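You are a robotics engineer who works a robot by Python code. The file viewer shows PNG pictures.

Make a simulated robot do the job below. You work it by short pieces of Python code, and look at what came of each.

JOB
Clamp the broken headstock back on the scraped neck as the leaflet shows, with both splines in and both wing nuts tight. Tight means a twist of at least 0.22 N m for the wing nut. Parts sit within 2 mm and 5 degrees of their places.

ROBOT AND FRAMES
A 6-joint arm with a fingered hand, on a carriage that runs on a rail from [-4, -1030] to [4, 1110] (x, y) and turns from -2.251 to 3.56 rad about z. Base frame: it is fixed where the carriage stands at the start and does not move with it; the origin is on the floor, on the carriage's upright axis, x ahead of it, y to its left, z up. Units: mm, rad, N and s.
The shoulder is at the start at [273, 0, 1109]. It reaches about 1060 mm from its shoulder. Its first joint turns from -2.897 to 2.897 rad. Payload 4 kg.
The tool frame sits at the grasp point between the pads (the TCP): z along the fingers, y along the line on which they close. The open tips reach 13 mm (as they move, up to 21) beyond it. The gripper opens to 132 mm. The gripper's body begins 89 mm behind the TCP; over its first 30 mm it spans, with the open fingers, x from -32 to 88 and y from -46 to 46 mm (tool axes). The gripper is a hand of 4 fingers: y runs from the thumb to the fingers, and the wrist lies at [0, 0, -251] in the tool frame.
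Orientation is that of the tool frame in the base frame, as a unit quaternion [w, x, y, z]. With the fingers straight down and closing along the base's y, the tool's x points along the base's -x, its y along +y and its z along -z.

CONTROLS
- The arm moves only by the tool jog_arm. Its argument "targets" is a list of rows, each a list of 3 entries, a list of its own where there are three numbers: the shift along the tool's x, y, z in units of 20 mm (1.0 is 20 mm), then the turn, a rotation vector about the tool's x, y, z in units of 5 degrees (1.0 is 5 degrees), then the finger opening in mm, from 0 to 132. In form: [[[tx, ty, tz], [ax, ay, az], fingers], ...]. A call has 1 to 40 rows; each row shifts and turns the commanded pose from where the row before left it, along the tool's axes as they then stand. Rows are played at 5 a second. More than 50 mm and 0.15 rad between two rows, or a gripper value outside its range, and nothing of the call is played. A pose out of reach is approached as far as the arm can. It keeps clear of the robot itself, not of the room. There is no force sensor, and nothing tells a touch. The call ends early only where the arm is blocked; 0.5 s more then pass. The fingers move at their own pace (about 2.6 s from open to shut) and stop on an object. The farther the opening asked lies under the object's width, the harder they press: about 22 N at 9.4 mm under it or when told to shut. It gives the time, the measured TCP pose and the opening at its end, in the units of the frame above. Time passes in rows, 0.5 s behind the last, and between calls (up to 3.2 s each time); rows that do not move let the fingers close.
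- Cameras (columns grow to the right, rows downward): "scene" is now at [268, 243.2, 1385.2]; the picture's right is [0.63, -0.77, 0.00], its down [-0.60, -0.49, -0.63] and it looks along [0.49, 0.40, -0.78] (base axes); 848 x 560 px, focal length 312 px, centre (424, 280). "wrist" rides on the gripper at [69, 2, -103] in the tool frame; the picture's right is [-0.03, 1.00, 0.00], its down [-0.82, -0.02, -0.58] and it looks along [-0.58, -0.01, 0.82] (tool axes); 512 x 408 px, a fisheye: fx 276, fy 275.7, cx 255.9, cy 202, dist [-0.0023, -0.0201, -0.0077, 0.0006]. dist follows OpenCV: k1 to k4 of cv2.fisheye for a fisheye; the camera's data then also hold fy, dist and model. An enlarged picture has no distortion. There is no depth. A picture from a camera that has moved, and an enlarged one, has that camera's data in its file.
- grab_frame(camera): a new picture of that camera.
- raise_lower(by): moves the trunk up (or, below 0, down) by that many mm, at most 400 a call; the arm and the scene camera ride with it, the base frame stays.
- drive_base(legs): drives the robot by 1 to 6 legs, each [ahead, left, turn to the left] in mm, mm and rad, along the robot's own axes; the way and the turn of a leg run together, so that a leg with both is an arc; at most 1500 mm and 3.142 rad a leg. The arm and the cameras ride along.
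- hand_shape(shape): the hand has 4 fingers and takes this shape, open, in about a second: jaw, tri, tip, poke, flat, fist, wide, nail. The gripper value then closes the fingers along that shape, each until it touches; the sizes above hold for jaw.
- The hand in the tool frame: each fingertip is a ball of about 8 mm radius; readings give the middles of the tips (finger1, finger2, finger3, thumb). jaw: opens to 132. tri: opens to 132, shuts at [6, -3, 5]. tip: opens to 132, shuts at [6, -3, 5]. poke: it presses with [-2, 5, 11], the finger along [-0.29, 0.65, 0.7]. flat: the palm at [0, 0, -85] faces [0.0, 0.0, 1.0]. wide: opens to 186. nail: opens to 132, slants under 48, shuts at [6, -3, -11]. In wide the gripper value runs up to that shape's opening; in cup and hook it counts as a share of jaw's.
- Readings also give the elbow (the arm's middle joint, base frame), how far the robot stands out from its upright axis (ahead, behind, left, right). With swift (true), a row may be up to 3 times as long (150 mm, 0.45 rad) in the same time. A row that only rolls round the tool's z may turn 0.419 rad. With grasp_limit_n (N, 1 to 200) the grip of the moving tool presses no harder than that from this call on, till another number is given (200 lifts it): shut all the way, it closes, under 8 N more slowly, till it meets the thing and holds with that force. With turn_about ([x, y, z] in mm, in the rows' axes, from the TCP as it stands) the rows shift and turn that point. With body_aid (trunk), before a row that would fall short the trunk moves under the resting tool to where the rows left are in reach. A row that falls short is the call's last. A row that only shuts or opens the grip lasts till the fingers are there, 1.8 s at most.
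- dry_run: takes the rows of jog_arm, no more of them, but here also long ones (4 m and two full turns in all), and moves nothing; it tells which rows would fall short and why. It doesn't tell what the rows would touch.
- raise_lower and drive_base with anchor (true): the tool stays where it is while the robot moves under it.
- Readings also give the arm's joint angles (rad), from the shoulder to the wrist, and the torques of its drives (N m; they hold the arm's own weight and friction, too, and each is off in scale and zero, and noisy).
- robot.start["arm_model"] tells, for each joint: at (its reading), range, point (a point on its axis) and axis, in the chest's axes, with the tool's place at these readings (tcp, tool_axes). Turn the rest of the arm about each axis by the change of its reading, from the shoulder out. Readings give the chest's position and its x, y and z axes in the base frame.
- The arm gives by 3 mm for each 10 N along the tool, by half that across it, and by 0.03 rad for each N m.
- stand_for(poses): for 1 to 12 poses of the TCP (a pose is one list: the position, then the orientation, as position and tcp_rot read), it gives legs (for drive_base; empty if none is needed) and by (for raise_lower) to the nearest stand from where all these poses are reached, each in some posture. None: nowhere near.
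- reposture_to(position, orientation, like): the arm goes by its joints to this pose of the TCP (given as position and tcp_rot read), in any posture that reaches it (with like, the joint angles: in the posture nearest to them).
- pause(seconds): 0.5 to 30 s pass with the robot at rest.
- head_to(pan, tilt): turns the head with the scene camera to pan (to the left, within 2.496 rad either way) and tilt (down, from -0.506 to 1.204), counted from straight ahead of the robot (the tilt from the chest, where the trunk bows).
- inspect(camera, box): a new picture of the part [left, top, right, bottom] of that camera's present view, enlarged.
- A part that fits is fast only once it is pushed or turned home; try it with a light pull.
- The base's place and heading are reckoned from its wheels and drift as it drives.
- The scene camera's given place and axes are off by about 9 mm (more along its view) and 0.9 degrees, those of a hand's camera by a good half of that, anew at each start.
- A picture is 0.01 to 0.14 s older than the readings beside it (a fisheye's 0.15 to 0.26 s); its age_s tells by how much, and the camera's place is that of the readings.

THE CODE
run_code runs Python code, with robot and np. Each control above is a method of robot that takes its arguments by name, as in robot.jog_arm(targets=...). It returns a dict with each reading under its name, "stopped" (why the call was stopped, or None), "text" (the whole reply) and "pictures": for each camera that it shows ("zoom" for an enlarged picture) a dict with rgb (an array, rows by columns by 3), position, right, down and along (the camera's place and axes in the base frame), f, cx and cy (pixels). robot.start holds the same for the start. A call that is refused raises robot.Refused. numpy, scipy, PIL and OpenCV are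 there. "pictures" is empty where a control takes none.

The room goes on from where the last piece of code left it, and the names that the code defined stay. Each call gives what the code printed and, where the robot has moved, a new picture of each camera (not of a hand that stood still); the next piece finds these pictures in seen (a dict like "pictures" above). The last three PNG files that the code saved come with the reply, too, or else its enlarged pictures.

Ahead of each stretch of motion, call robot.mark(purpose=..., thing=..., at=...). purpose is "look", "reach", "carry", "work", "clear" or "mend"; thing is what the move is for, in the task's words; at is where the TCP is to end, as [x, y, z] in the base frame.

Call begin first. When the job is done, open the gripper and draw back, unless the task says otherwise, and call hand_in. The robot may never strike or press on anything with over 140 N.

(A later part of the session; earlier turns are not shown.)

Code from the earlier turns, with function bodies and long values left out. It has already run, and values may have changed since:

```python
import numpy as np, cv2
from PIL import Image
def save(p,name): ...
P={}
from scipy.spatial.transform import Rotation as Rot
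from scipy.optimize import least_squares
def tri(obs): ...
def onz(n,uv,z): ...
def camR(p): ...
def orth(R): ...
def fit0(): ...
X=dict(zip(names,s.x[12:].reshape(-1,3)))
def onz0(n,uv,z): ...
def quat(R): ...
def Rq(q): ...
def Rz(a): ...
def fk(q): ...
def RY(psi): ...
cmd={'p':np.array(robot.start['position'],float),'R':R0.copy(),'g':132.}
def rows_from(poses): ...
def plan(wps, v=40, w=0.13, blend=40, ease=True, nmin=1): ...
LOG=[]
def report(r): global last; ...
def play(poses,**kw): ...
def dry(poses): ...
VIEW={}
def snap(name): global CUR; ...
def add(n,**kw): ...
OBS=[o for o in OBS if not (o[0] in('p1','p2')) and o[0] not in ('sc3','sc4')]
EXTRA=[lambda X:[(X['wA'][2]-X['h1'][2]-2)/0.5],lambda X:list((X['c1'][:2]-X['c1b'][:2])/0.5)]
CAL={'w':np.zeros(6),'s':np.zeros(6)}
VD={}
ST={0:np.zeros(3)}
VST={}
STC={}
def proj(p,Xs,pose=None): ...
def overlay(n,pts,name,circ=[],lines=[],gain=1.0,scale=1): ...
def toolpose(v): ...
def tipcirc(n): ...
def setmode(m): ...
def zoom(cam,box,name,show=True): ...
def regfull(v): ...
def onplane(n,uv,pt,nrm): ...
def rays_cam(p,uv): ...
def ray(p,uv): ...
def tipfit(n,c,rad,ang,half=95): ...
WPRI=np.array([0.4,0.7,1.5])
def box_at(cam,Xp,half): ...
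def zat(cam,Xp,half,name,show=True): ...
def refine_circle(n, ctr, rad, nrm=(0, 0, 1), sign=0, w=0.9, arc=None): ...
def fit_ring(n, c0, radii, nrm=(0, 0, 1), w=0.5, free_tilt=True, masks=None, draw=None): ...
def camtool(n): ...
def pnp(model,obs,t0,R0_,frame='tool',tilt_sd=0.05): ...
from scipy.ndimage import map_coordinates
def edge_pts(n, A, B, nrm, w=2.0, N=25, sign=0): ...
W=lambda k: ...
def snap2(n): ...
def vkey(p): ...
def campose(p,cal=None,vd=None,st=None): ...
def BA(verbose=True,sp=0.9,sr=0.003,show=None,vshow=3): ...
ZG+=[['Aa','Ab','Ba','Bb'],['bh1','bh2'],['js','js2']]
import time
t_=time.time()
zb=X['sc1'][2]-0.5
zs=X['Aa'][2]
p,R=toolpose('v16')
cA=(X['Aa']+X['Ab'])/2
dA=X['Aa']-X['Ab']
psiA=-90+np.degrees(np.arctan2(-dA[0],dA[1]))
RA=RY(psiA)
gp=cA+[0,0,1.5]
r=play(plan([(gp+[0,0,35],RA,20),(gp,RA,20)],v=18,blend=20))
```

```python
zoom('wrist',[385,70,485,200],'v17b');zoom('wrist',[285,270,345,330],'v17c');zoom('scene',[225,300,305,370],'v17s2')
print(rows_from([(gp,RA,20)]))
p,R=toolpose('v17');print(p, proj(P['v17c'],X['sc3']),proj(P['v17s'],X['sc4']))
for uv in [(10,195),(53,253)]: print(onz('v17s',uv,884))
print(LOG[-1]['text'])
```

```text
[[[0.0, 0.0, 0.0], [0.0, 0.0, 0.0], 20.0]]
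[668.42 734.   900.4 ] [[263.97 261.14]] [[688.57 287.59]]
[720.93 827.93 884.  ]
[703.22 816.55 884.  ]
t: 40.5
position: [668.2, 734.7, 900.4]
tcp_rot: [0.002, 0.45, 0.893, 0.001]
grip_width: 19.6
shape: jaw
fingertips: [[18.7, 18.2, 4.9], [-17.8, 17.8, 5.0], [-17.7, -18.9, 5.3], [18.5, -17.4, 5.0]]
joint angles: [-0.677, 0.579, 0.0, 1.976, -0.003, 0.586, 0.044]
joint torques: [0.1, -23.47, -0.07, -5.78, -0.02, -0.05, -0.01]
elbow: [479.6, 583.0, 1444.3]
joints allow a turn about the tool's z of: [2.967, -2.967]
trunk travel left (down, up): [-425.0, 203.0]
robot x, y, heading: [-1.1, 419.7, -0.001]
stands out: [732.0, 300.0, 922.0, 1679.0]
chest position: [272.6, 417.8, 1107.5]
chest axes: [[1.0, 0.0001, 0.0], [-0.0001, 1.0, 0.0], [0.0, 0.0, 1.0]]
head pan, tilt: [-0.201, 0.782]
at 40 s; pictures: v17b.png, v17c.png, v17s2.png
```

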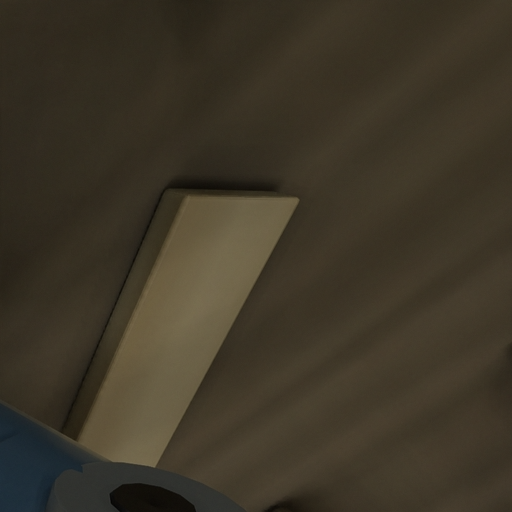

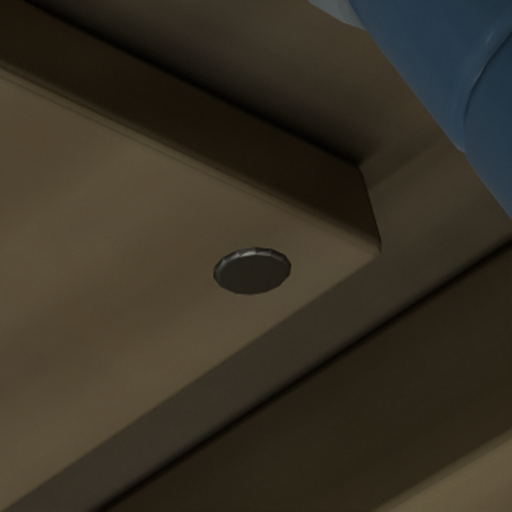

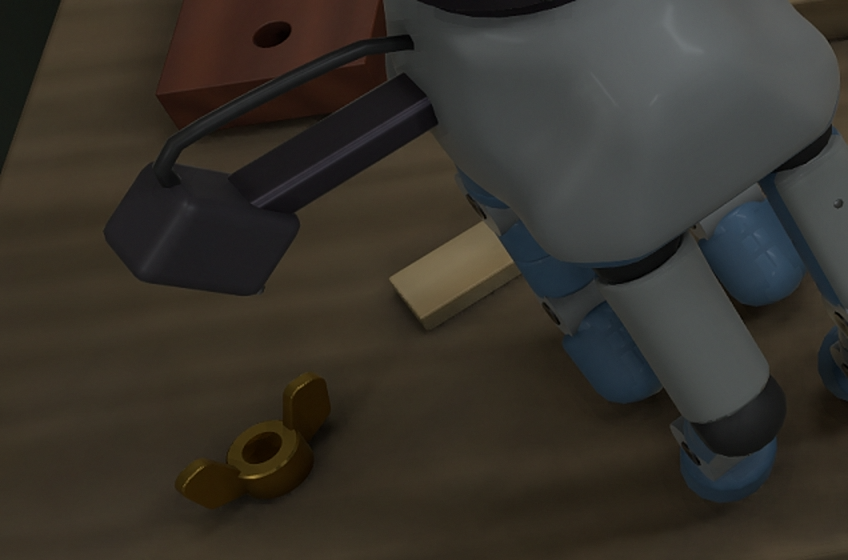

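```python
add('v17c',sc3=(252,271));add('v17s',sc4=(690,289))
cB=(X['Ba']+X['Bb'])/2;dB=X['Ba']-X['Bb'];psiB=-180+np.degrees(np.arctan2(-dB[0],dB[1]));RB=RY(psiB)
gB=cB-RB[:,0]*18+[0,0,1.5];print(cB,psiB,gB)
def setg(poses,gs):
    return [(p,R,gs[min(i,len(gs)-1)]) for i,(p,R,g) in enumerate(poses)]
p0=cmd['p'].copy()
ps=plan([(p0+[0,0,45],RA,20),(np.r_[645,690,955],RY(-115),20),(gB+[0,0,42],RB,20)],v=20,w=0.14,blend=25)
ps=setg(ps,[20,20,20,90])
print(len(ps),[np.round(p[0]).tolist() for p in ps[:5]]);dry(ps)
robot.mark(purpose='reach',thing='spline standing by the parts board',at=[float(v) for v in gB])
r=play(ps);print(r['fingertips'])
snap2('v18');zat('wrist',cB,85,'v18a');zoom('scene',[225,290,335,365],'v18s')
```

```text
[635.69 640.86 899.67] -172.38478199259583 [617.85 638.47 901.17]
20 [[668.0, 734.0, 907.0], [668.0, 734.0, 921.0], [668.0, 733.0, 937.0], [666.0, 730.0, 946.0], [664.0, 725.0, 948.0]]
20 rows: every row is in reach
fingertips at the last pose, as now bent (base frame): [[639.0, 623.0, 937.0], [603.0, 618.0, 937.0], [598.0, 654.0, 937.0], [634.0, 658.0, 937.0]]
t 44.8 stop None pos [619.6 638.7 942.8] err [ 1.75  0.23 -0.37] roterr(deg) [ 0.02 -0.23 -0.16] grip 88.1
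  q [-0.571, 0.344, 0.0, 2.257, -0.003, 0.536, 2.014] tau [-0.6, -17.1, -0.16, -5.72, -0.14, -0.06, 0.04] chest [272.6, 417.8, 1107.5]
[[18.2, 53.2, 6.2], [-17.4, 53.5, 6.2], [-18.7, -51.6, 6.1], [18.1, -52.9, 3.9]]
at 45 s; pictures: scene, wrist, v18a.png, v18s.png
```

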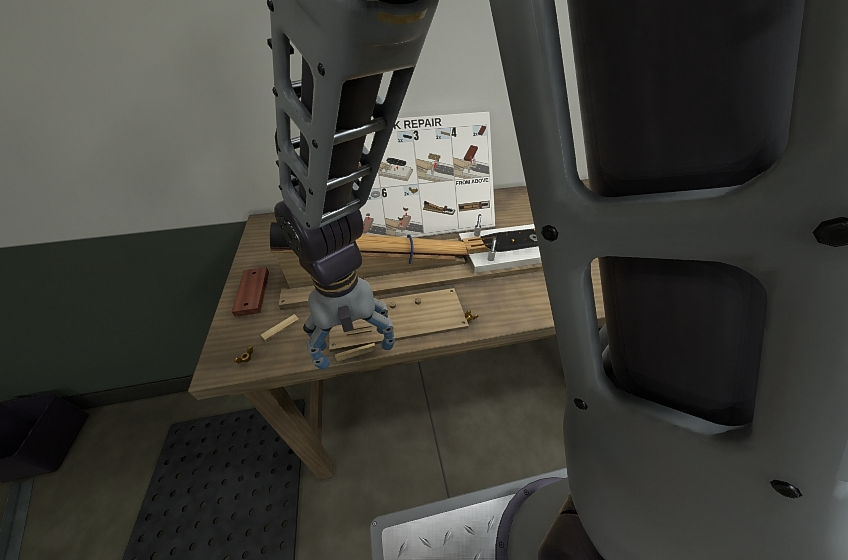

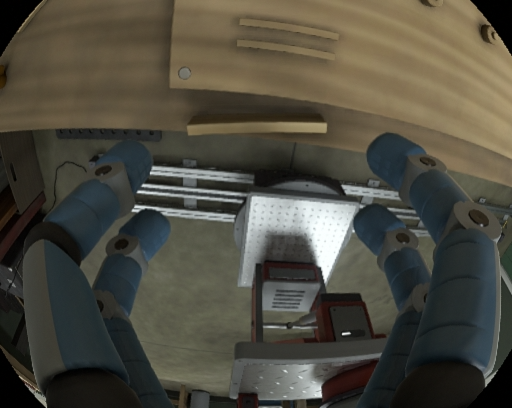

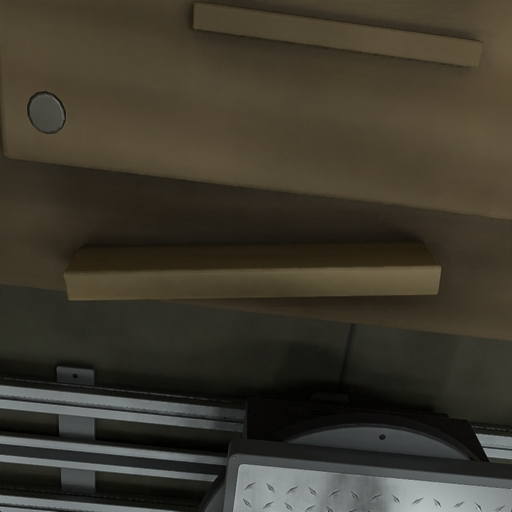

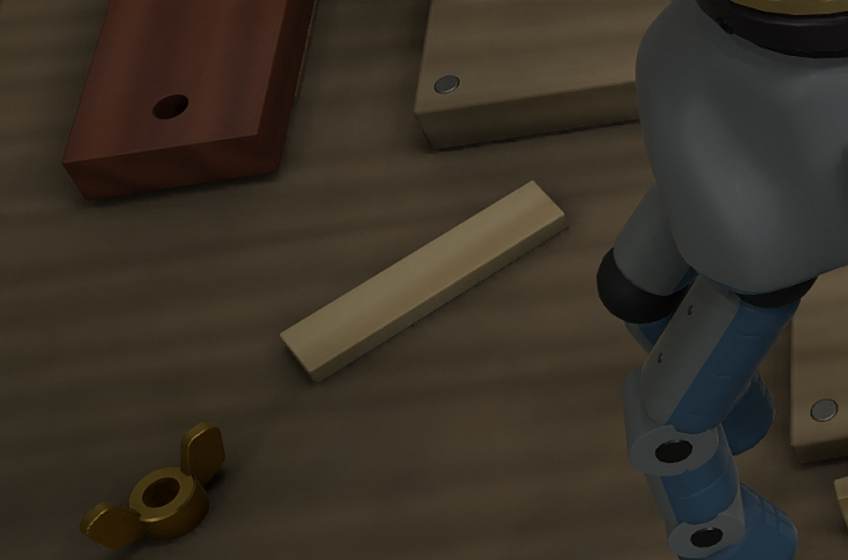

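```python
add('v18a',Ba=(65.5,285.5),Bb=(440,280),sc4=(46,112));add('v18s',sc4=(824,410),js2=(446,84),bh1=(170,106),nutL=(161,492))
zoom('scene',[455,205,540,275],'v18j')
BA(show=['Ba','Bb','sc4','bh1','bh2','nutL'])
p,R=toolpose('v18');print('true',p,'cmd',cmd['p'])
for k in('Ba','Bb'): print(R.T@(X[k]-p))
for uv in [(65,272),(68,300),(441,266),(438,294)]: print(R.T@(onz('v18a',uv,X['Ba'][2])-p))
FA=np.array([onz('v18s',uv,887.4) for uv in [(280,335),(311,373),(565,213),(533,181)]]);print(FA,FA.mean(0),np.linalg.norm(FA[0]-FA[1]),np.linalg.norm(FA[0]-FA[3]))
```

```text
cost 76.4 n 641 wrist [-0.   -0.73 -2.3 ] [ 0.26  0.1  -0.01] +- [0.33 0.74 1.26] [0.09 0.1  0.13]
  v16 [ 0.08 -0.56 -0.14] [-0.05  0.04 -0.15]
  v17 [ 0.16  0.83 -0.61] [0.02 0.03 0.05]
  v18 [-0.24 -0.26  0.23] [0.03 0.   0.16]
  S1 [0.25 0.26 0.02] [ 0.07 -0.04 -0.02]
  Ba [631.26 678.16 898.97] [1.33 1.36 1.43]
  Bb [640.82 604.06 899.08] [1.17 1.18 1.43]
  sc4 [660.99 682.64 891.07] [1.34 1.36 1.43]
  bh1 [796.36 862.84 901.74] [2.17 1.96 1.98]
  bh2 [896.18 862.72 901.74] [2.54 2.18 1.98]
  nutL [670.76 846.23 890.62] [1.86 1.85 1.81]
 st 1 [ 0.69 -1.08] 0.06655406866628025
big: [('m2a', 'v15s', [-1.8, 3.4]), ('nutL', 'w2', [2.1, 2.5])]
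true [619.79 638.08 943.03] cmd [617.85 638.47 943.17]
[ 16.54 -38.18  44.14]
[16.12 36.53 44.  ]
[ 19.33 -37.95  44.15]
[ 13.6  -38.33  44.13]
[18.73 36.34 44.13]
[13.05 36.48 44.1 ]
[[718.03 826.13 887.4 ]
 [703.43 816.12 887.4 ]
 [745.42 754.36 887.4 ]
 [759.34 764.16 887.4 ]] [731.56 790.19 887.4 ] 17.695542438319002 74.47497749021701
at 45 s; pictures: v18j.png
```

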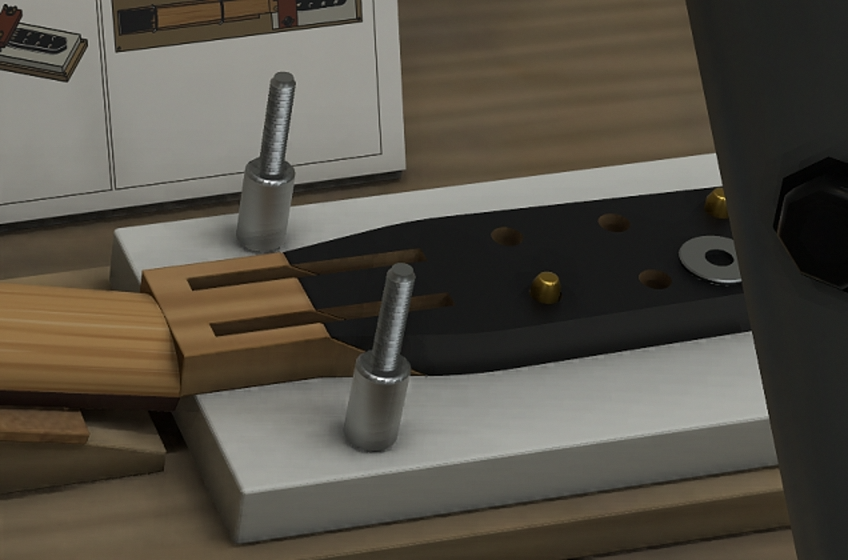

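```python
add('v18j',sF=(402,269),sB=(283,77),k1a=(215,336),k1b=(210,324),k2a=(191,290),k2b=(187,279),j2=(505,236),j3=(654,279),j4=(613,222),wA2=(719,258),c2=(114,229),kb2=(143,271),p1=(547,275))
RB2=cmd['R']@Rot.from_rotvec([0,0,np.radians(0.3)]).as_matrix()
p0=cmd['p']+cmd['R']@np.array([-1.7,-0.85,0])
r=play([(p0-[0,0,h],RB2,90) for h in (4,12,20,27,33,38,41,42)]);print(r['fingertips'])
snap2('v19');zoom('wrist',[130,100,390,220],'v19a');zat('scene',cB,24,'v19s')
```

```text
t 46.8 stop None pos [617.4 638.9 900.5] err [ 1.35 -0.19 -0.67] roterr(deg) [ 0.01 -0.23  0.25] grip 88.1
  q [-0.574, 0.436, 0.0, 2.278, -0.005, 0.424, 2.018] tau [-0.56, -19.22, -0.16, -4.83, -0.05, -0.01, 0.02] chest [272.6, 417.8, 1107.4]
[[18.2, 53.2, 6.2], [-17.4, 53.5, 6.2], [-18.7, -51.6, 6.1], [18.1, -52.9, 3.9]]
at 47 s; pictures: scene, wrist, v19a.png, v19s.png
```

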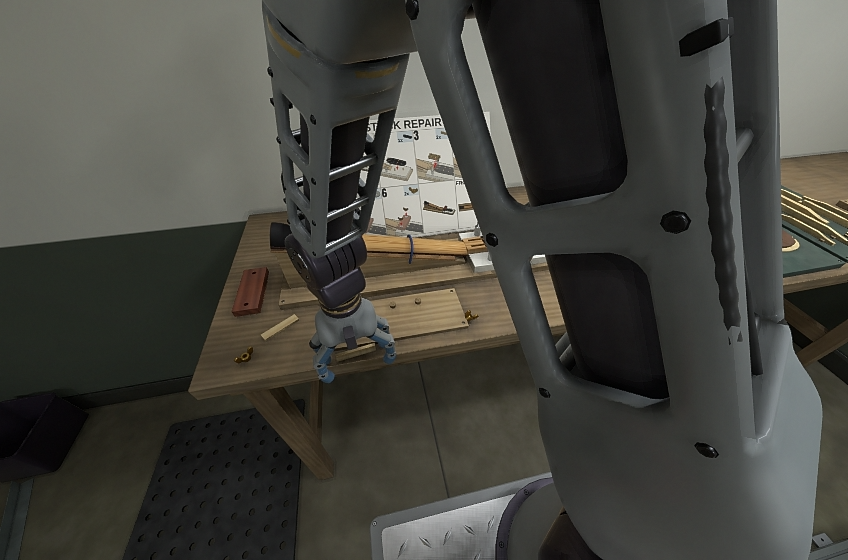

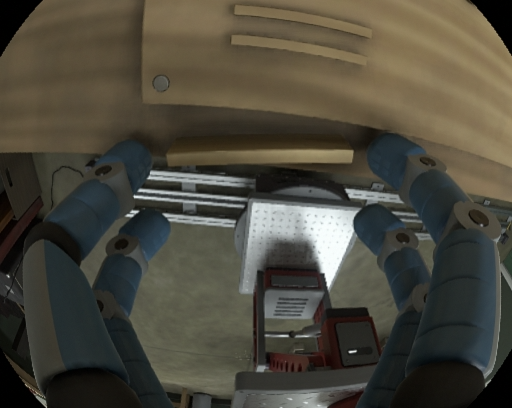

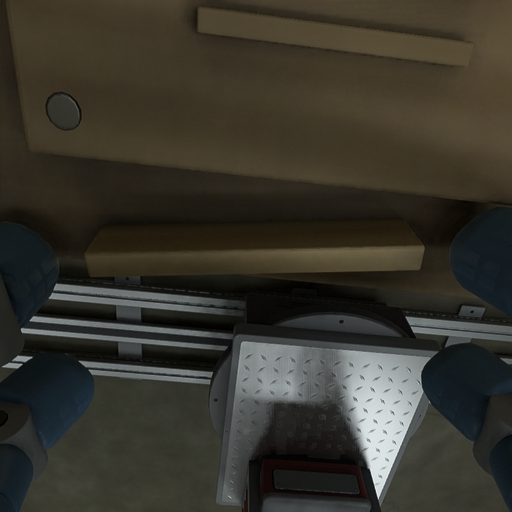

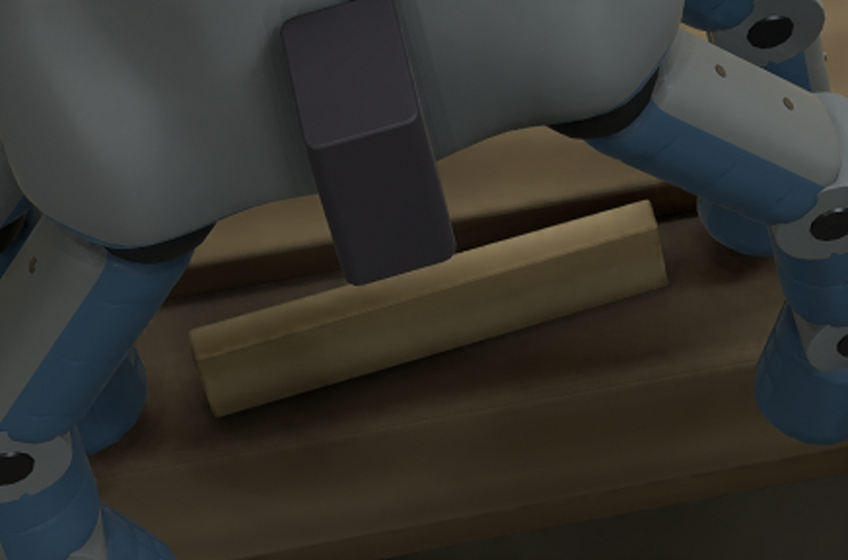

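```python
def show(n,name=None,gain=1.8,scale=1,gamma=1.0):
    im=(255*np.clip(P[n]['rgb']/255*gain,0,1)**gamma).astype(np.uint8)
    if scale!=1: im=cv2.resize(im,None,fx=scale,fy=scale,interpolation=cv2.INTER_CUBIC)
    Image.fromarray(im).save((name or n)+'.png')
zoom('wrist',[110,115,200,195],'v19l',False);zoom('wrist',[325,110,415,190],'v19r',False);show('v19l');show('v19r')
```

```text
at 47 s; pictures: v19l.png, v19r.png
```

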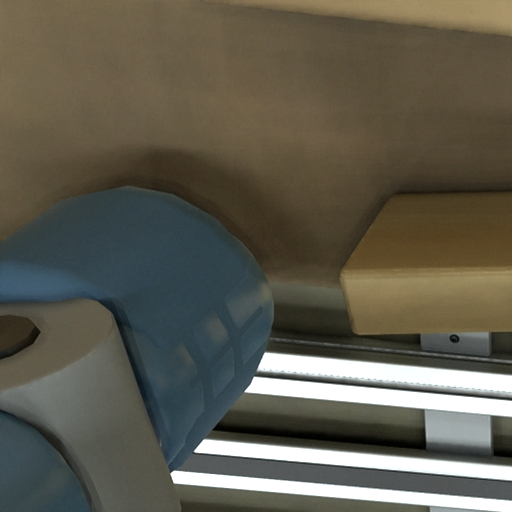

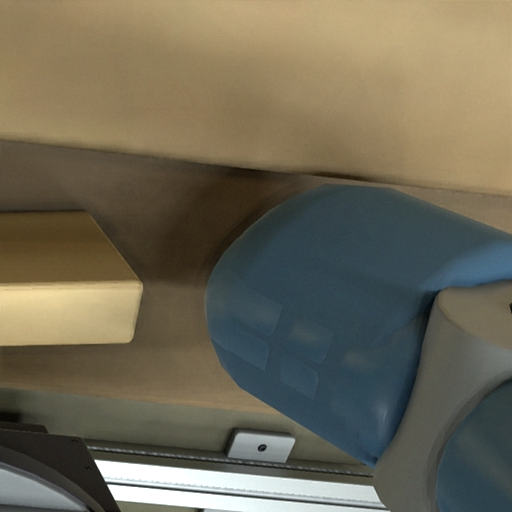

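```python
# spline frame: like the tool frame when held upright by its ends (x thickness, y length, z down), origin at the middle of the top face
def spl(L=75,T=6,H=18,b=0.25):
    return {f'{a}{c}{d}':((T/2-b)*sa,(L/2-b)*sc,(b if d=='t' else H-b)) for a,sa in(('n',1),('f',-1)) for c,sc in(('l',-1),('r',1)) for d in 'tb'}
SP=spl()
ob=[('nlt','v19l',(339,272)),('flt','v19l',(353,335)),('nlb','v19l',(391,194)),('nrt','v19r',(143,283)),('frt','v19r',(133,343)),('nrb','v19r',(88,210))]
tS,RS=pnp(SP,ob,[18,0,2],np.eye(3),tilt_sd=0.01)
for k,n,uv in ob: print(k,proj(P[n],tS+RS@np.array(SP[k]),camtool(n))[0]-uv)
```

```text
pnp t [18.65  0.49  1.96] drot [-0.    0.03 -0.  ] rms px 0.91 sd [0.07 0.1  0.12 0.28 0.29 0.15]
nlt [-0.08  1.47]
flt [ 0.1  -1.69]
nlb [-0.27  0.12]
nrt [0.79 0.65]
frt [-1.12 -1.89]
nrb [0.48 0.58]
at 47 s; pictures: none, as the robot has not moved
```

```python
p0=cmd['p']+cmd['R']@np.array([0.5,0.4,0])
r=play([(p0,cmd['R'],90),(p0,cmd['R'],60)],grasp_limit_n=7);print(r['fingertips'])
snap2('v20');zoom('wrist',[130,115,220,195],'v20l',False);zoom('wrist',[305,110,395,190],'v20r',False);show('v20l');show('v20r');zat('scene',cB,24,'v20s')
```

```text
t 48.0 stop None pos [618.8 639.9 899.2] err [ 2.2   1.14 -1.97] roterr(deg) [ 0.01 -0.23  0.25] grip 65.6
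  q [-0.572, 0.436, 0.0, 2.276, -0.005, 0.424, 2.016] tau [-0.19, -18.63, -0.13, -4.94, -0.05, -0.01, 0.0] chest [272.6, 417.8, 1107.5]
[[17.9, 42.9, 5.3], [-17.7, 33.2, 4.8], [-18.0, -33.4, 5.3], [18.4, -44.2, 4.7]]
at 48 s; pictures: scene, wrist, v20l.png, v20r.png, v20s.png
```

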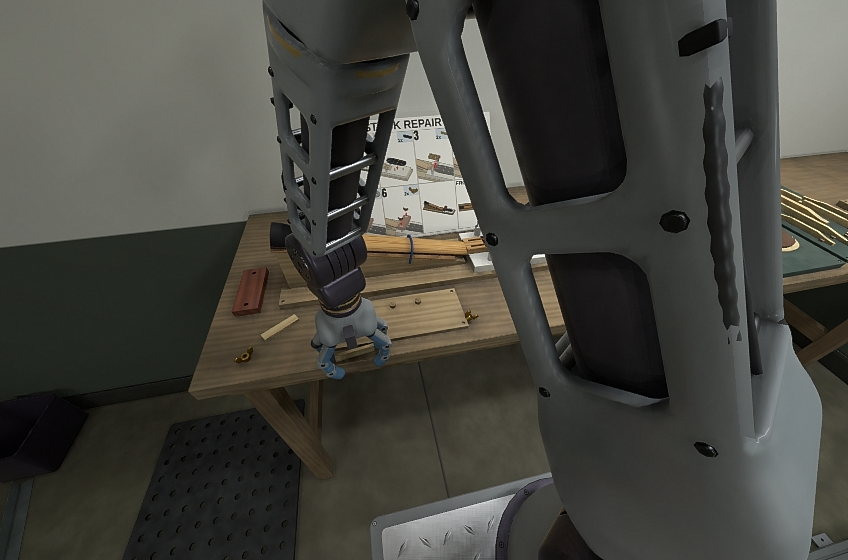

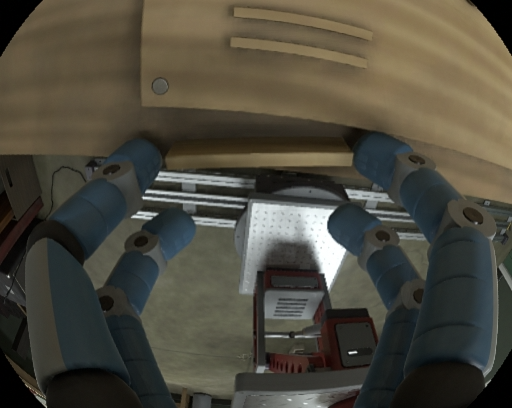

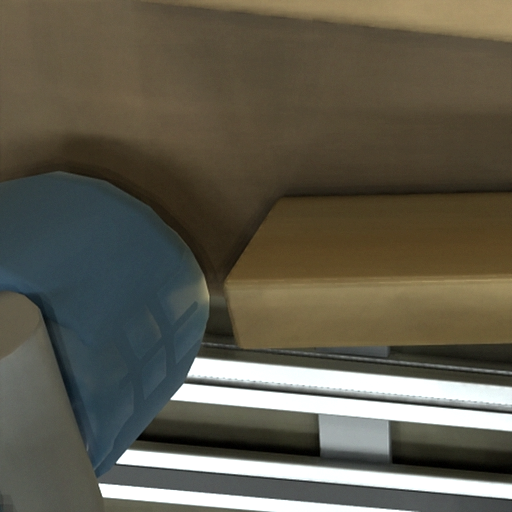

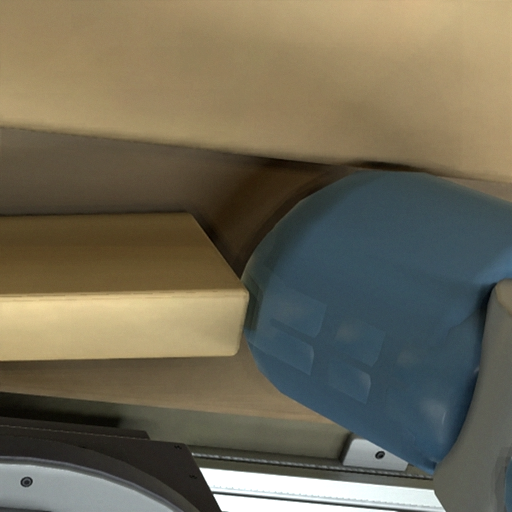

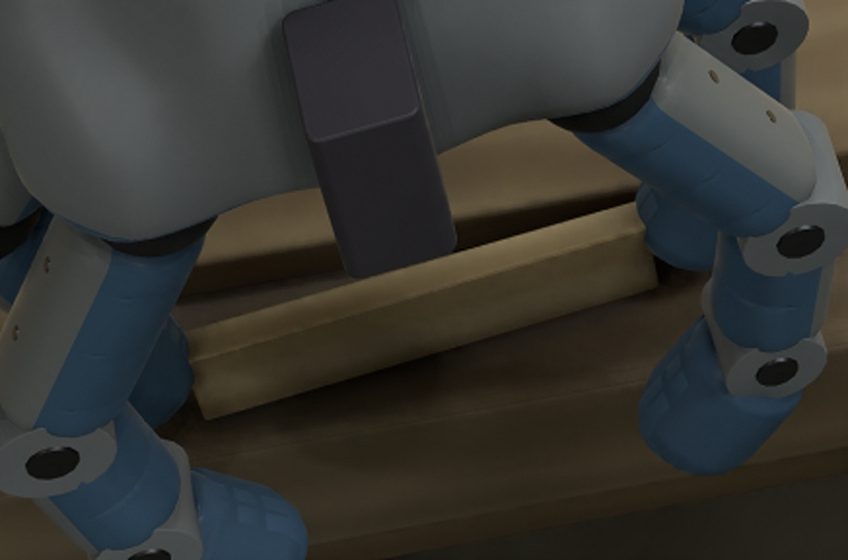

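```python
robot.mark(purpose='carry',thing='first spline',at=[849.8,311.4,951.])
p0=cmd['p'].copy();Rc_=cmd['R']
r=play([(p0+np.array(d,float),Rc_,60) for d in ([0,0,3],[0,0,10],[2,-1,19],[10,-6,30],[22,-16,40],[30,-24,45])]);print(r['fingertips'])
snap2('v21');zoom('wrist',[130,115,220,195],'v21l',False);zoom('wrist',[305,110,395,190],'v21r',False);show('v21l');show('v21r')
```

```text
t 49.8 stop None pos [648.6 615.8 944.6] err [ 2.    1.04 -1.57] roterr(deg) [-0.22 -0.13 -0.21] grip 60.6
  q [-0.49, 0.361, 0.0, 2.213, -0.012, 0.567, 1.948] tau [-0.62, -17.95, -0.08, -5.85, -0.13, -0.09, 0.05] chest [272.6, 417.8, 1107.5]
[[17.9, 42.9, 5.3], [-19.0, 23.6, 2.4], [-19.0, -24.6, 3.2], [18.5, -43.9, 5.5]]
at 50 s; pictures: scene, wrist, v21l.png, v21r.png
```

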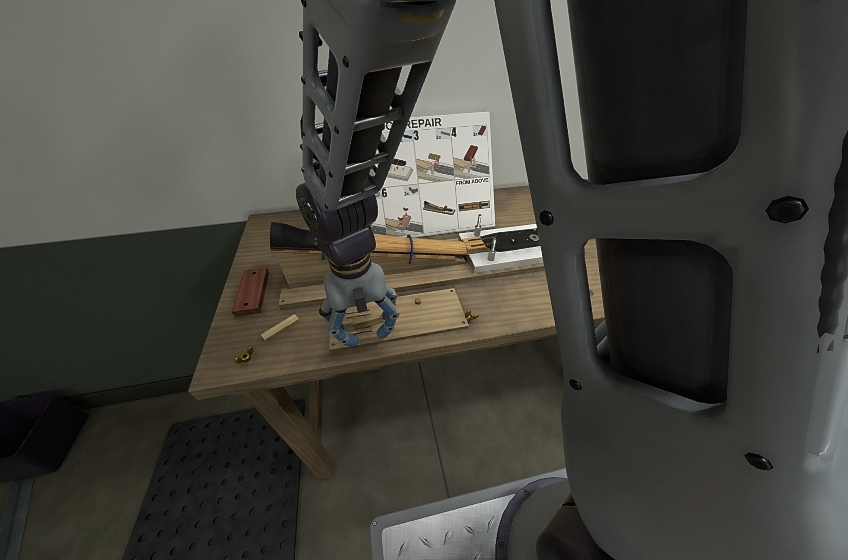

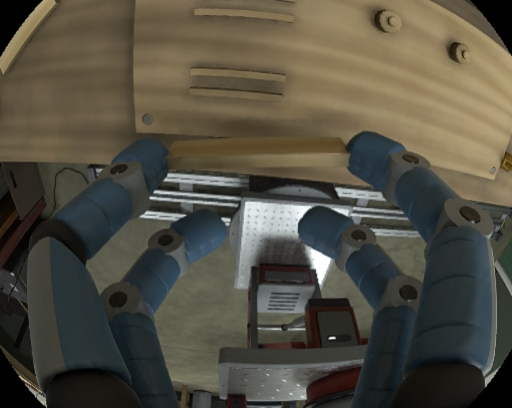

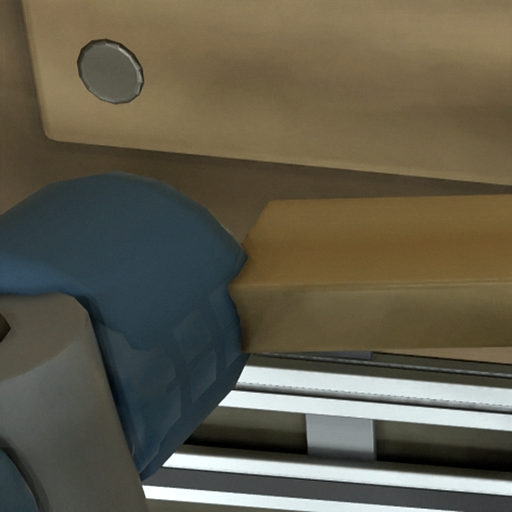

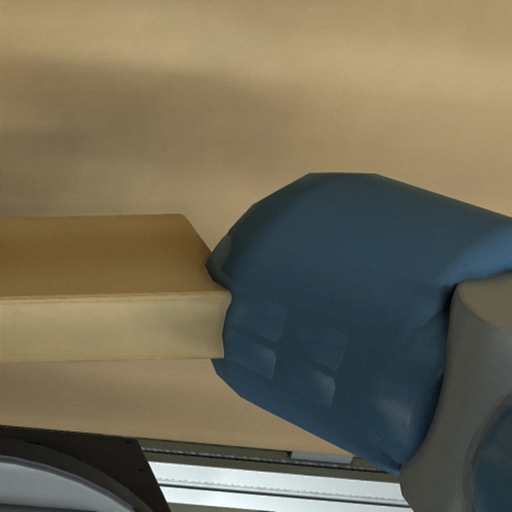

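```python
R180=RY(-180)
ps=plan([([770,400,1012],RY(-178),60),([848,311.8,1008],R180,60),([848,311.8,975],R180,60)],v=32,blend=28)+[(np.array([848,311.8,z]),R180,60) for z in (969.,965.,964.)]
r=play(ps);print(r['fingertips'])
snap2('v22');zoom('wrist',[130,105,230,195],'v22l',False);zoom('wrist',[295,100,395,190],'v22r',False);show('v22l');show('v22r');zat('scene',np.array([860,311,945]),24,'v22s')
```

```text
t 53.9 stop None pos [848.2 312.6 964.3] err [0.2 0.8 0.3] roterr(deg) [ 0.11 -0.11  0.23] grip 62.0
  q [0.182, 0.607, 0.0, 1.688, 0.002, 0.845, 1.386] tau [-0.27, -24.87, -0.18, -8.31, -0.1, 0.09, 0.03] chest [272.6, 417.8, 1107.5]
[[17.9, 42.9, 5.3], [-17.6, 29.2, 5.1], [-18.5, -27.7, 5.6], [17.7, -45.5, 5.5]]
at 54 s; pictures: scene, wrist, v22l.png, v22r.png, v22s.png
```

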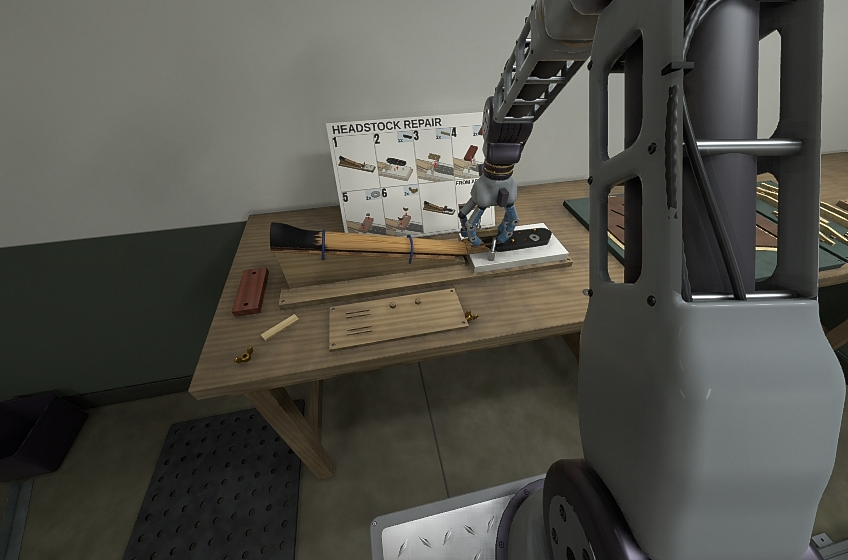

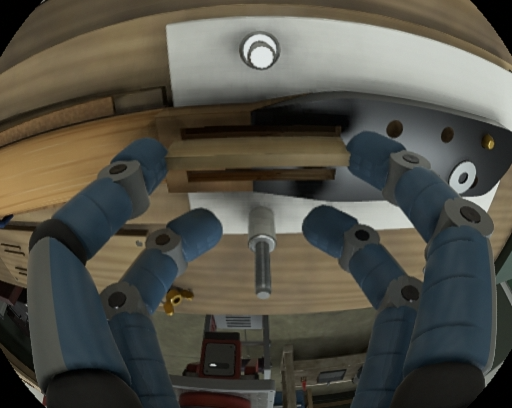

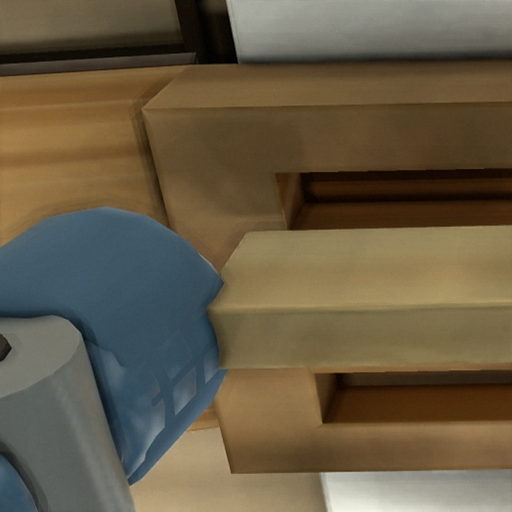

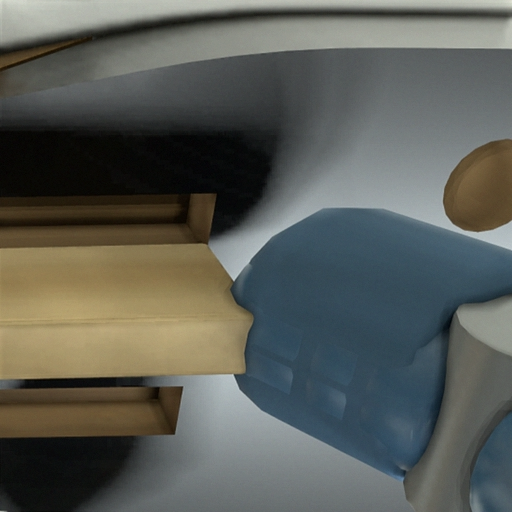

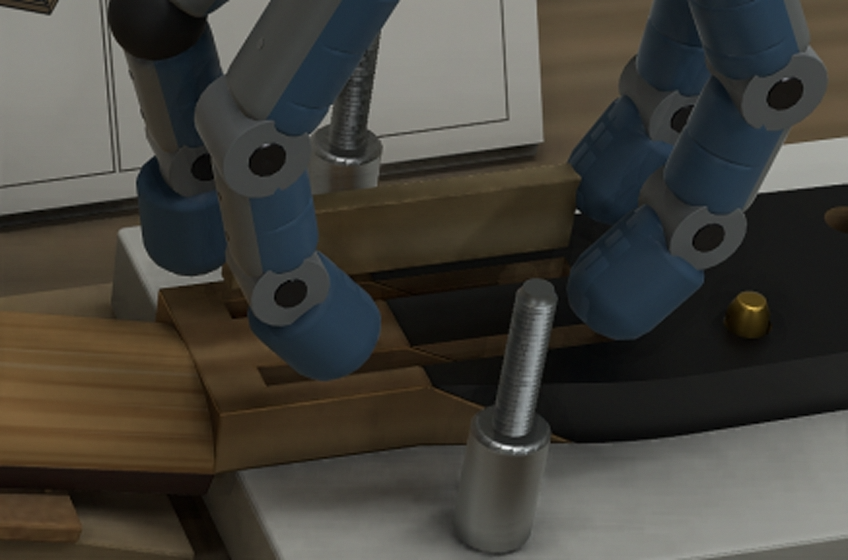

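```python
zoom('wrist',[230,22,290,82],'v22b');zoom('wrist',[232,200,292,310],'v22f')
add('v22l',k2b=(275,173),k1b=(314,373),k1a=(322,423),kb2=(142,108),kb1=(231,473));add('v22r',m2b=(216,194),m1b=(183,387),m1a=(175,435))
def edgefit(segs,t0,R0_,frame='tool',w=6,sd=(5,5,5,0.1,0.1,0.1),draw=None,iters=4,N=24):
    # segs: (picture, A, B) in the model frame
    x=np.zeros(6);G={n:cv2.GaussianBlur(P[n]['rgb'].astype(float),(0,0),1.0) for n in {s[0] for s in segs}}
    CP={n:(camtool(n) if frame=='tool' else campose(P[n])) for n in G}
    pose=lambda x:(t0+x[:3],R0_@Rot.from_rotvec(x[3:]).as_matrix())
    for it in range(iters):
        t,R=pose(x);D=[];ww=w if it<2 else max(3,w/2)
        for j,(n,A,B) in enumerate(segs):
            A=np.array(A,float);B=np.array(B,float);H,W=G[n].shape[:2]
            for s_ in np.linspace(0,1,N):
                m=A+(B-A)*s_;u,u2=proj(P[n],np.array([t+R@m,t+R@(m+(B-A)*0.01)]),CP[n]);d=(u2-u)/np.linalg.norm(u2-u);nr=np.array([-d[1],d[0]])
                if not(ww+2<u[0]<W-ww-2 and ww+2<u[1]<H-ww-2): continue
                rr=np.arange(-ww,ww+0.01,0.25);uv=u+np.outer(rr,nr);val=np.stack([map_coordinates(G[n][...,c],[uv[:,1]-0.5,uv[:,0]-0.5],order=3,prefilter=False) for c in range(3)],1)
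                g=np.linalg.norm(np.gradient(val,axis=0),axis=1);i=np.argmax(g)
                if 0<i<len(rr)-1: D.append((n,m,uv[i],nr,j))
        def f(x):
            t,R=pose(x);r=np.zeros(len(D))
            for n in G:
                I=[i for i,d in enumerate(D) if d[0]==n]
                if I: r[I]=((proj(P[n],np.array([D[i][1] for i in I])@R.T+t,CP[n])-np.array([D[i][2] for i in I]))*np.array([D[i][3] for i in I])).sum(1)
            return np.r_[r,x/np.array(sd)]
        s=least_squares(f,x,loss='soft_l1',f_scale=0.7);x=s.x
    t,R=pose(x);J=np.array([d[4] for d in D]);r=s.fun[:len(D)]
    print('edgefit t',t,'rot',np.degrees(Rot.from_matrix(R).as_rotvec()) if frame=='tool' else np.degrees(x[3:]),'per-edge',[round(float(np.median(r[J==j])),1) if (J==j).any() else None for j in range(len(segs))])
    if draw:
        for k,n in enumerate(draw):
            im=cv2.resize((np.clip(P[n]['rgb']*1.7,0,255)).astype(np.uint8),None,fx=2,fy=2,interpolation=cv2.INTER_CUBIC)
            for nn,A,B in segs:
                if nn==n:
                    u=proj(P[n],np.array([t+R@np.array(A,float),t+R@np.array(B,float)]),CP[n]);cv2.polylines(im,[np.round((u*2-0.5)*16).astype(np.int32)],False,(255,0,255),1,cv2.LINE_AA,4)
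            Image.fromarray(im).save(f'e{k}.png')
    return t,R
def splsegs(nl,nr,L=75,T=6,H=18,b=0.15):
    a=T/2-b;l=L/2-b;S=[]
    for n,sg in((nl,-1),(nr,1)):
        S+=[(n,(a,sg*(l-1.5),H-b),(a,sg*10,H-b)),(n,(-a,sg*(l-3),b),(-a,sg*10,b)),(n,(a,sg*l,H-1.5),(a,sg*l,H-8))]
    return S
ob=[('nlb','v22l',(246,232)),('nrb','v22r',(204,244)),('nlt','v22l',(204,311)),('flt','v22l',(217,369)),('nrt','v22r',(255,317)),('frt','v22r',(247,374))]
tS,RS=pnp(SP,ob,[18,0,2],np.eye(3),tilt_sd=0.05)
tS,RS=edgefit(splsegs('v22l','v22r'),tS,RS,draw=['v22l','v22r'])
```

```text
pnp t [17.02 -0.36  1.56] drot [1.5  0.55 0.85] rms px 1.43 sd [0.09 0.18 0.16 0.58 0.34 0.28]
edgefit t [17.38 -0.88  0.9 ] rot [ 0.37 -0.13  0.3 ] per-edge [0.0, -0.2, 0.0, -0.0, 0.0, 0.0]
at 54 s; pictures: v22f.png, e0.png, e1.png
```

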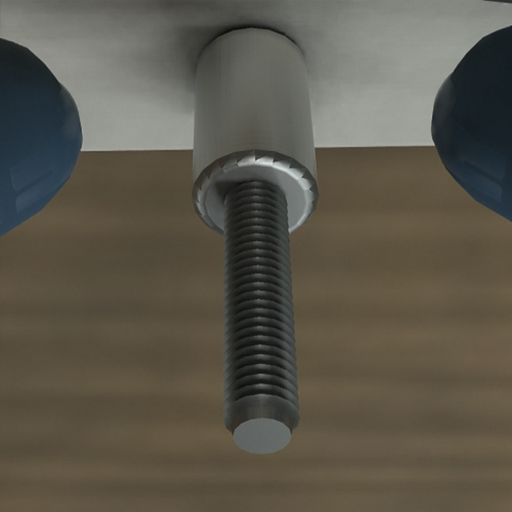

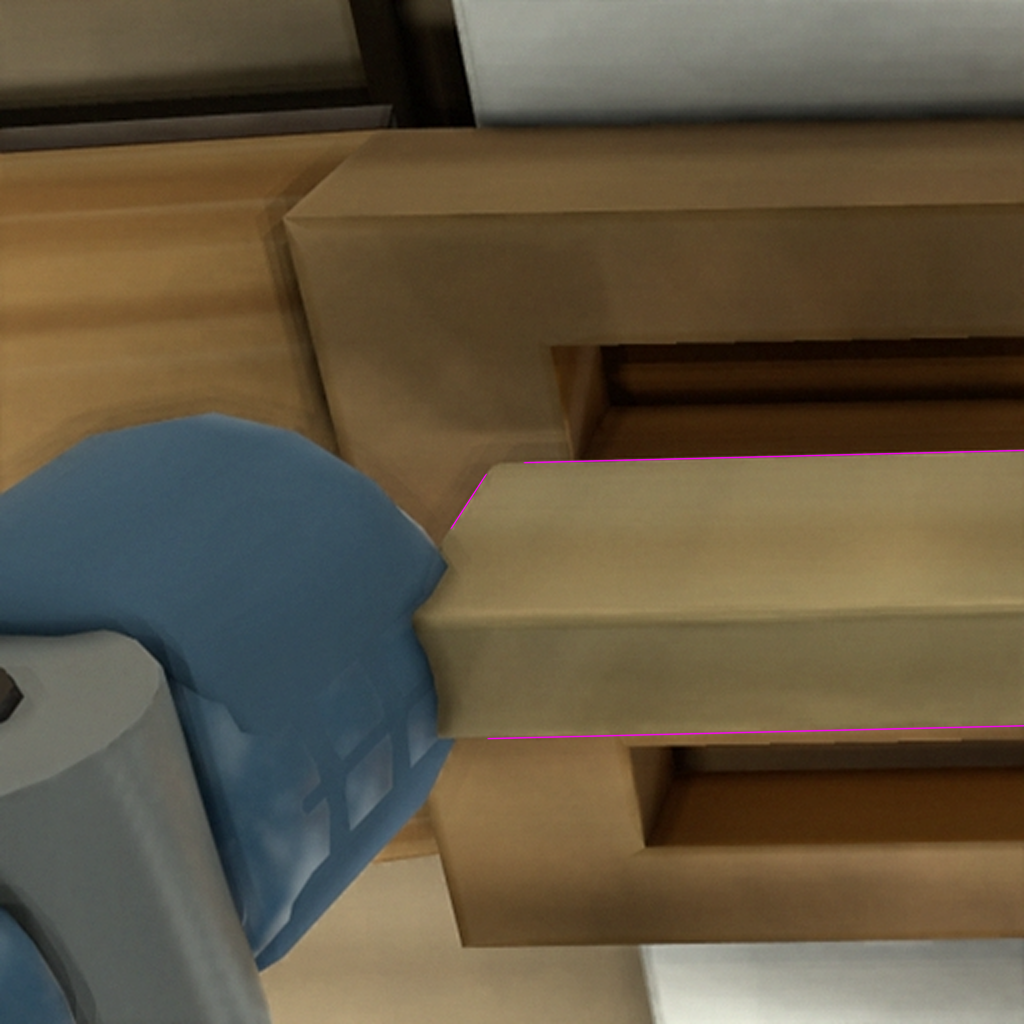

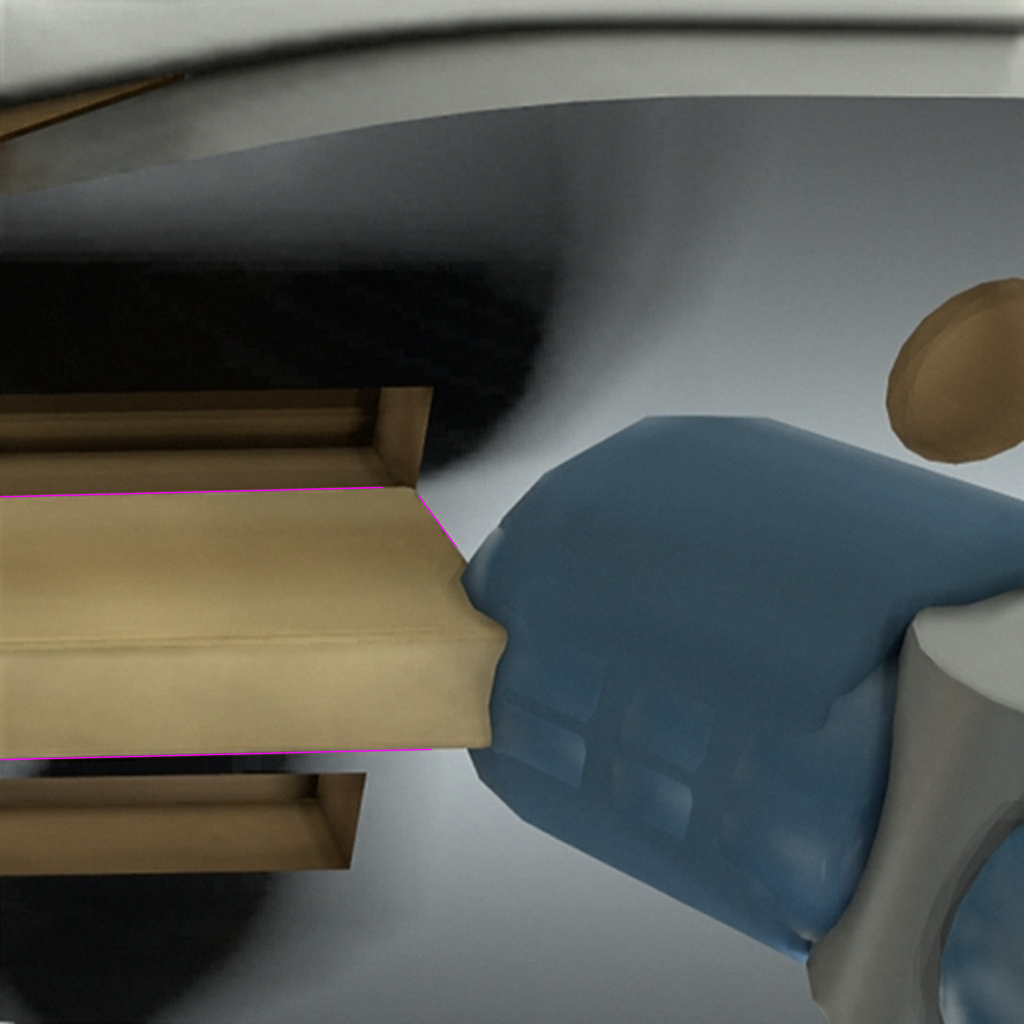

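```python
show('v22b',gain=1.0)
add('v22f',sF=(262,436));add('v22s',sF=(537,289),p1=(751,300),k1a=(264,384),k1b=(257,367),c2=(117,231))
BA(show=['k1a','k1b','k2a','k2b','m1a','m1b','m2a','m2b','sF','sB'],vshow=1)
def splworld(v,tS,RS):
    p,R=toolpose(v);f=lambda m:p+R@(tS+RS@np.array(m,float))
    print('tool',p,'cmd',cmd['p']);print('foot L',f((0,-37.5,18)),'foot R',f((0,37.5,18)),'top mid',f((0,0,0)));return f
f=splworld('v22',tS,RS)
def boxlines(f,L=75,T=6,H=18):
    return [[f((a*T/2,-L/2,z)),f((a*T/2,L/2,z))] for a in(1,-1) for z in(0,H)]+[[f((a*T/2,c*L/2,0)),f((a*T/2,c*L/2,H))] for a in(1,-1) for c in(1,-1)]
overlay('v22s',[X[k] for k in('k1a','k1b','k2a','k2b','sF','p1','m2b','m2a')],'o1',lines=boxlines(f),gain=1.8,scale=1)
```

```text
cost 86.2 n 701 wrist [-0.01 -0.73 -2.26] [ 0.26  0.13 -0.03] +- [0.33 0.74 1.24] [0.08 0.09 0.11]
  v22 [-0.3  -0.06 -0.56] [-0.01 -0.01  0.05]
  S1 [ 0.77  0.29 -0.03] [ 0.06 -0.03 -0.02]
  k1a [841.78 349.53 936.86] [0.59 0.71 1.38]
  k1b [848.22 349.45 936.78] [0.59 0.72 1.38]
  k2a [864.75 349.45 936.86] [0.61 0.74 1.39]
  k2b [871.23 349.48 936.79] [0.61 0.75 1.39]
  m1a [841.49 273.44 936.99] [0.52 0.66 1.39]
  m1b [847.86 273.38 936.87] [0.52 0.66 1.39]
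  m2a [864.35 273.22 936.99] [0.55 0.7  1.4 ]
  m2b [870.87 273.35 936.93] [0.54 0.69 1.39]
  sF [806.33 311.68 981.56] [0.53 0.65 1.38]
  sB [906.1  311.72 981.58] [0.76 0.78 1.39]
 st 1 [ 0.25 -0.75] 0.03739896468828754
big: [('m2a', 'v15s', [-1.8, 3.4]), ('nutL', 'w2', [2.1, 2.5])]
tool [848.22 312.34 963.74] cmd [848.  311.8 964. ]
foot L [865.58 350.97 945.19] foot R [865.6  275.97 944.57] top mid [865.59 313.32 962.88]
at 54 s; pictures: v22b.png, o1.png
```

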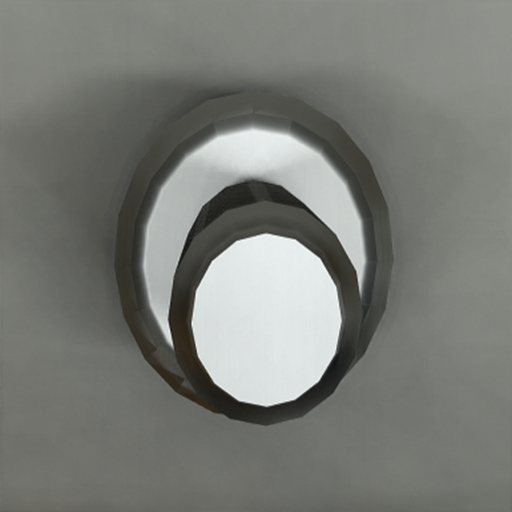

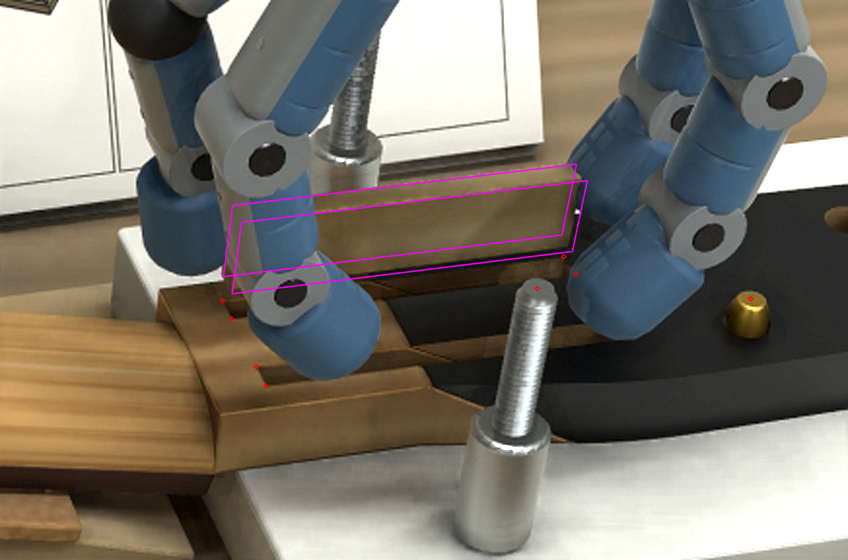

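```python
add('v22b',sB=(266,320))
zat('scene',np.array([866,290,950]),10,'v22t',False);show('v22t','o2',gain=2.5);overlay('v22t',[X[k] for k in('sF','m2b','m2a')],'o1',lines=boxlines(f),gain=2.5,scale=1)
print(P['v22t']['f'])
```

```text
4986.3
at 54 s; pictures: o2.png, o1.png
```

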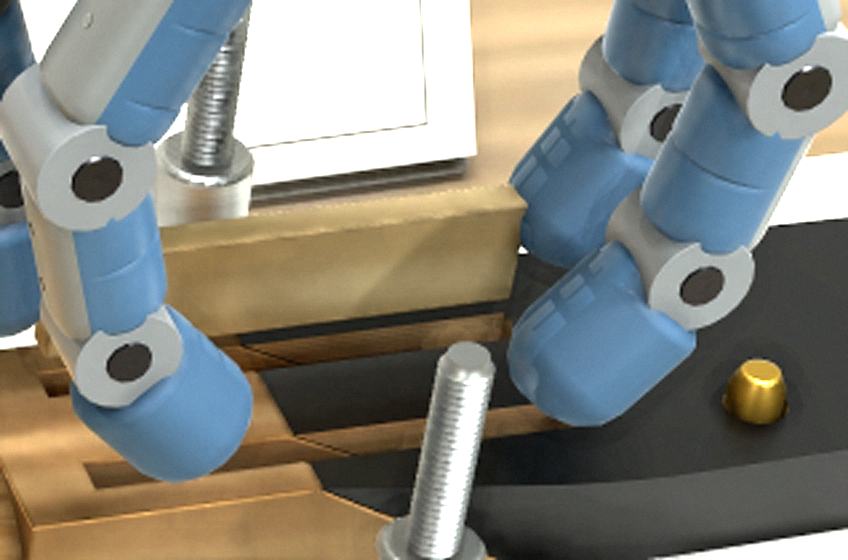

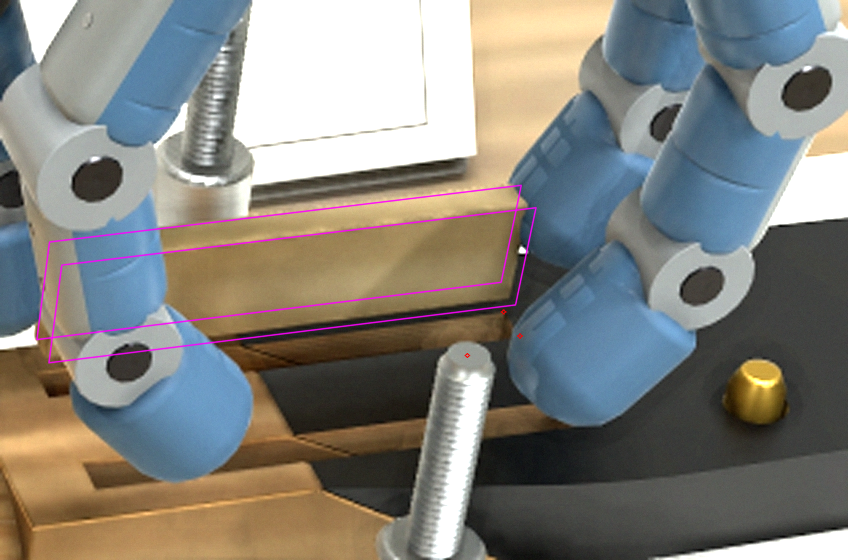

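```python
Rn=Rz(-0.27)@cmd['R'];p0=cmd['p']+[1.93,-2.0,0]
r=play([(p0-[0,0,h],Rn,60) for h in (2.5,5.3,6.8)])
def splcheck(v,L=74.57,T=5.85,H=17.7,draw=True):
    global tS,RS
    snap2(v);zoom('wrist',[130,105,230,195],v+'l',False);zoom('wrist',[295,100,395,190],v+'r',False)
    tS,RS=edgefit(splsegs(v+'l',v+'r',L,T,H),tS,RS)
    show(v+'l',gain=1.6);show(v+'r',gain=1.6)
splcheck('v23');zat('scene',np.array([866,300,945]),14,'v23s',False);show('v23s',gain=2.2)
```

```text
t 55.0 stop None pos [850.4 310.4 956.5] err [ 0.47  0.6  -0.7 ] roterr(deg) [ 0.11 -0.23 -0.07] grip 62.1
  q [0.185, 0.625, 0.0, 1.679, 0.002, 0.838, 1.391] tau [0.02, -26.19, -0.1, -7.47, 0.0, -0.06, 0.01] chest [272.6, 417.8, 1107.5]
edgefit t [17.31 -0.81  0.45] rot [-0.56  0.27 -0.21] per-edge [0.0, -0.2, -0.0, -0.0, 0.2, 0.0]
at 55 s; pictures: scene, wrist, v23l.png, v23r.png, v23s.png
```

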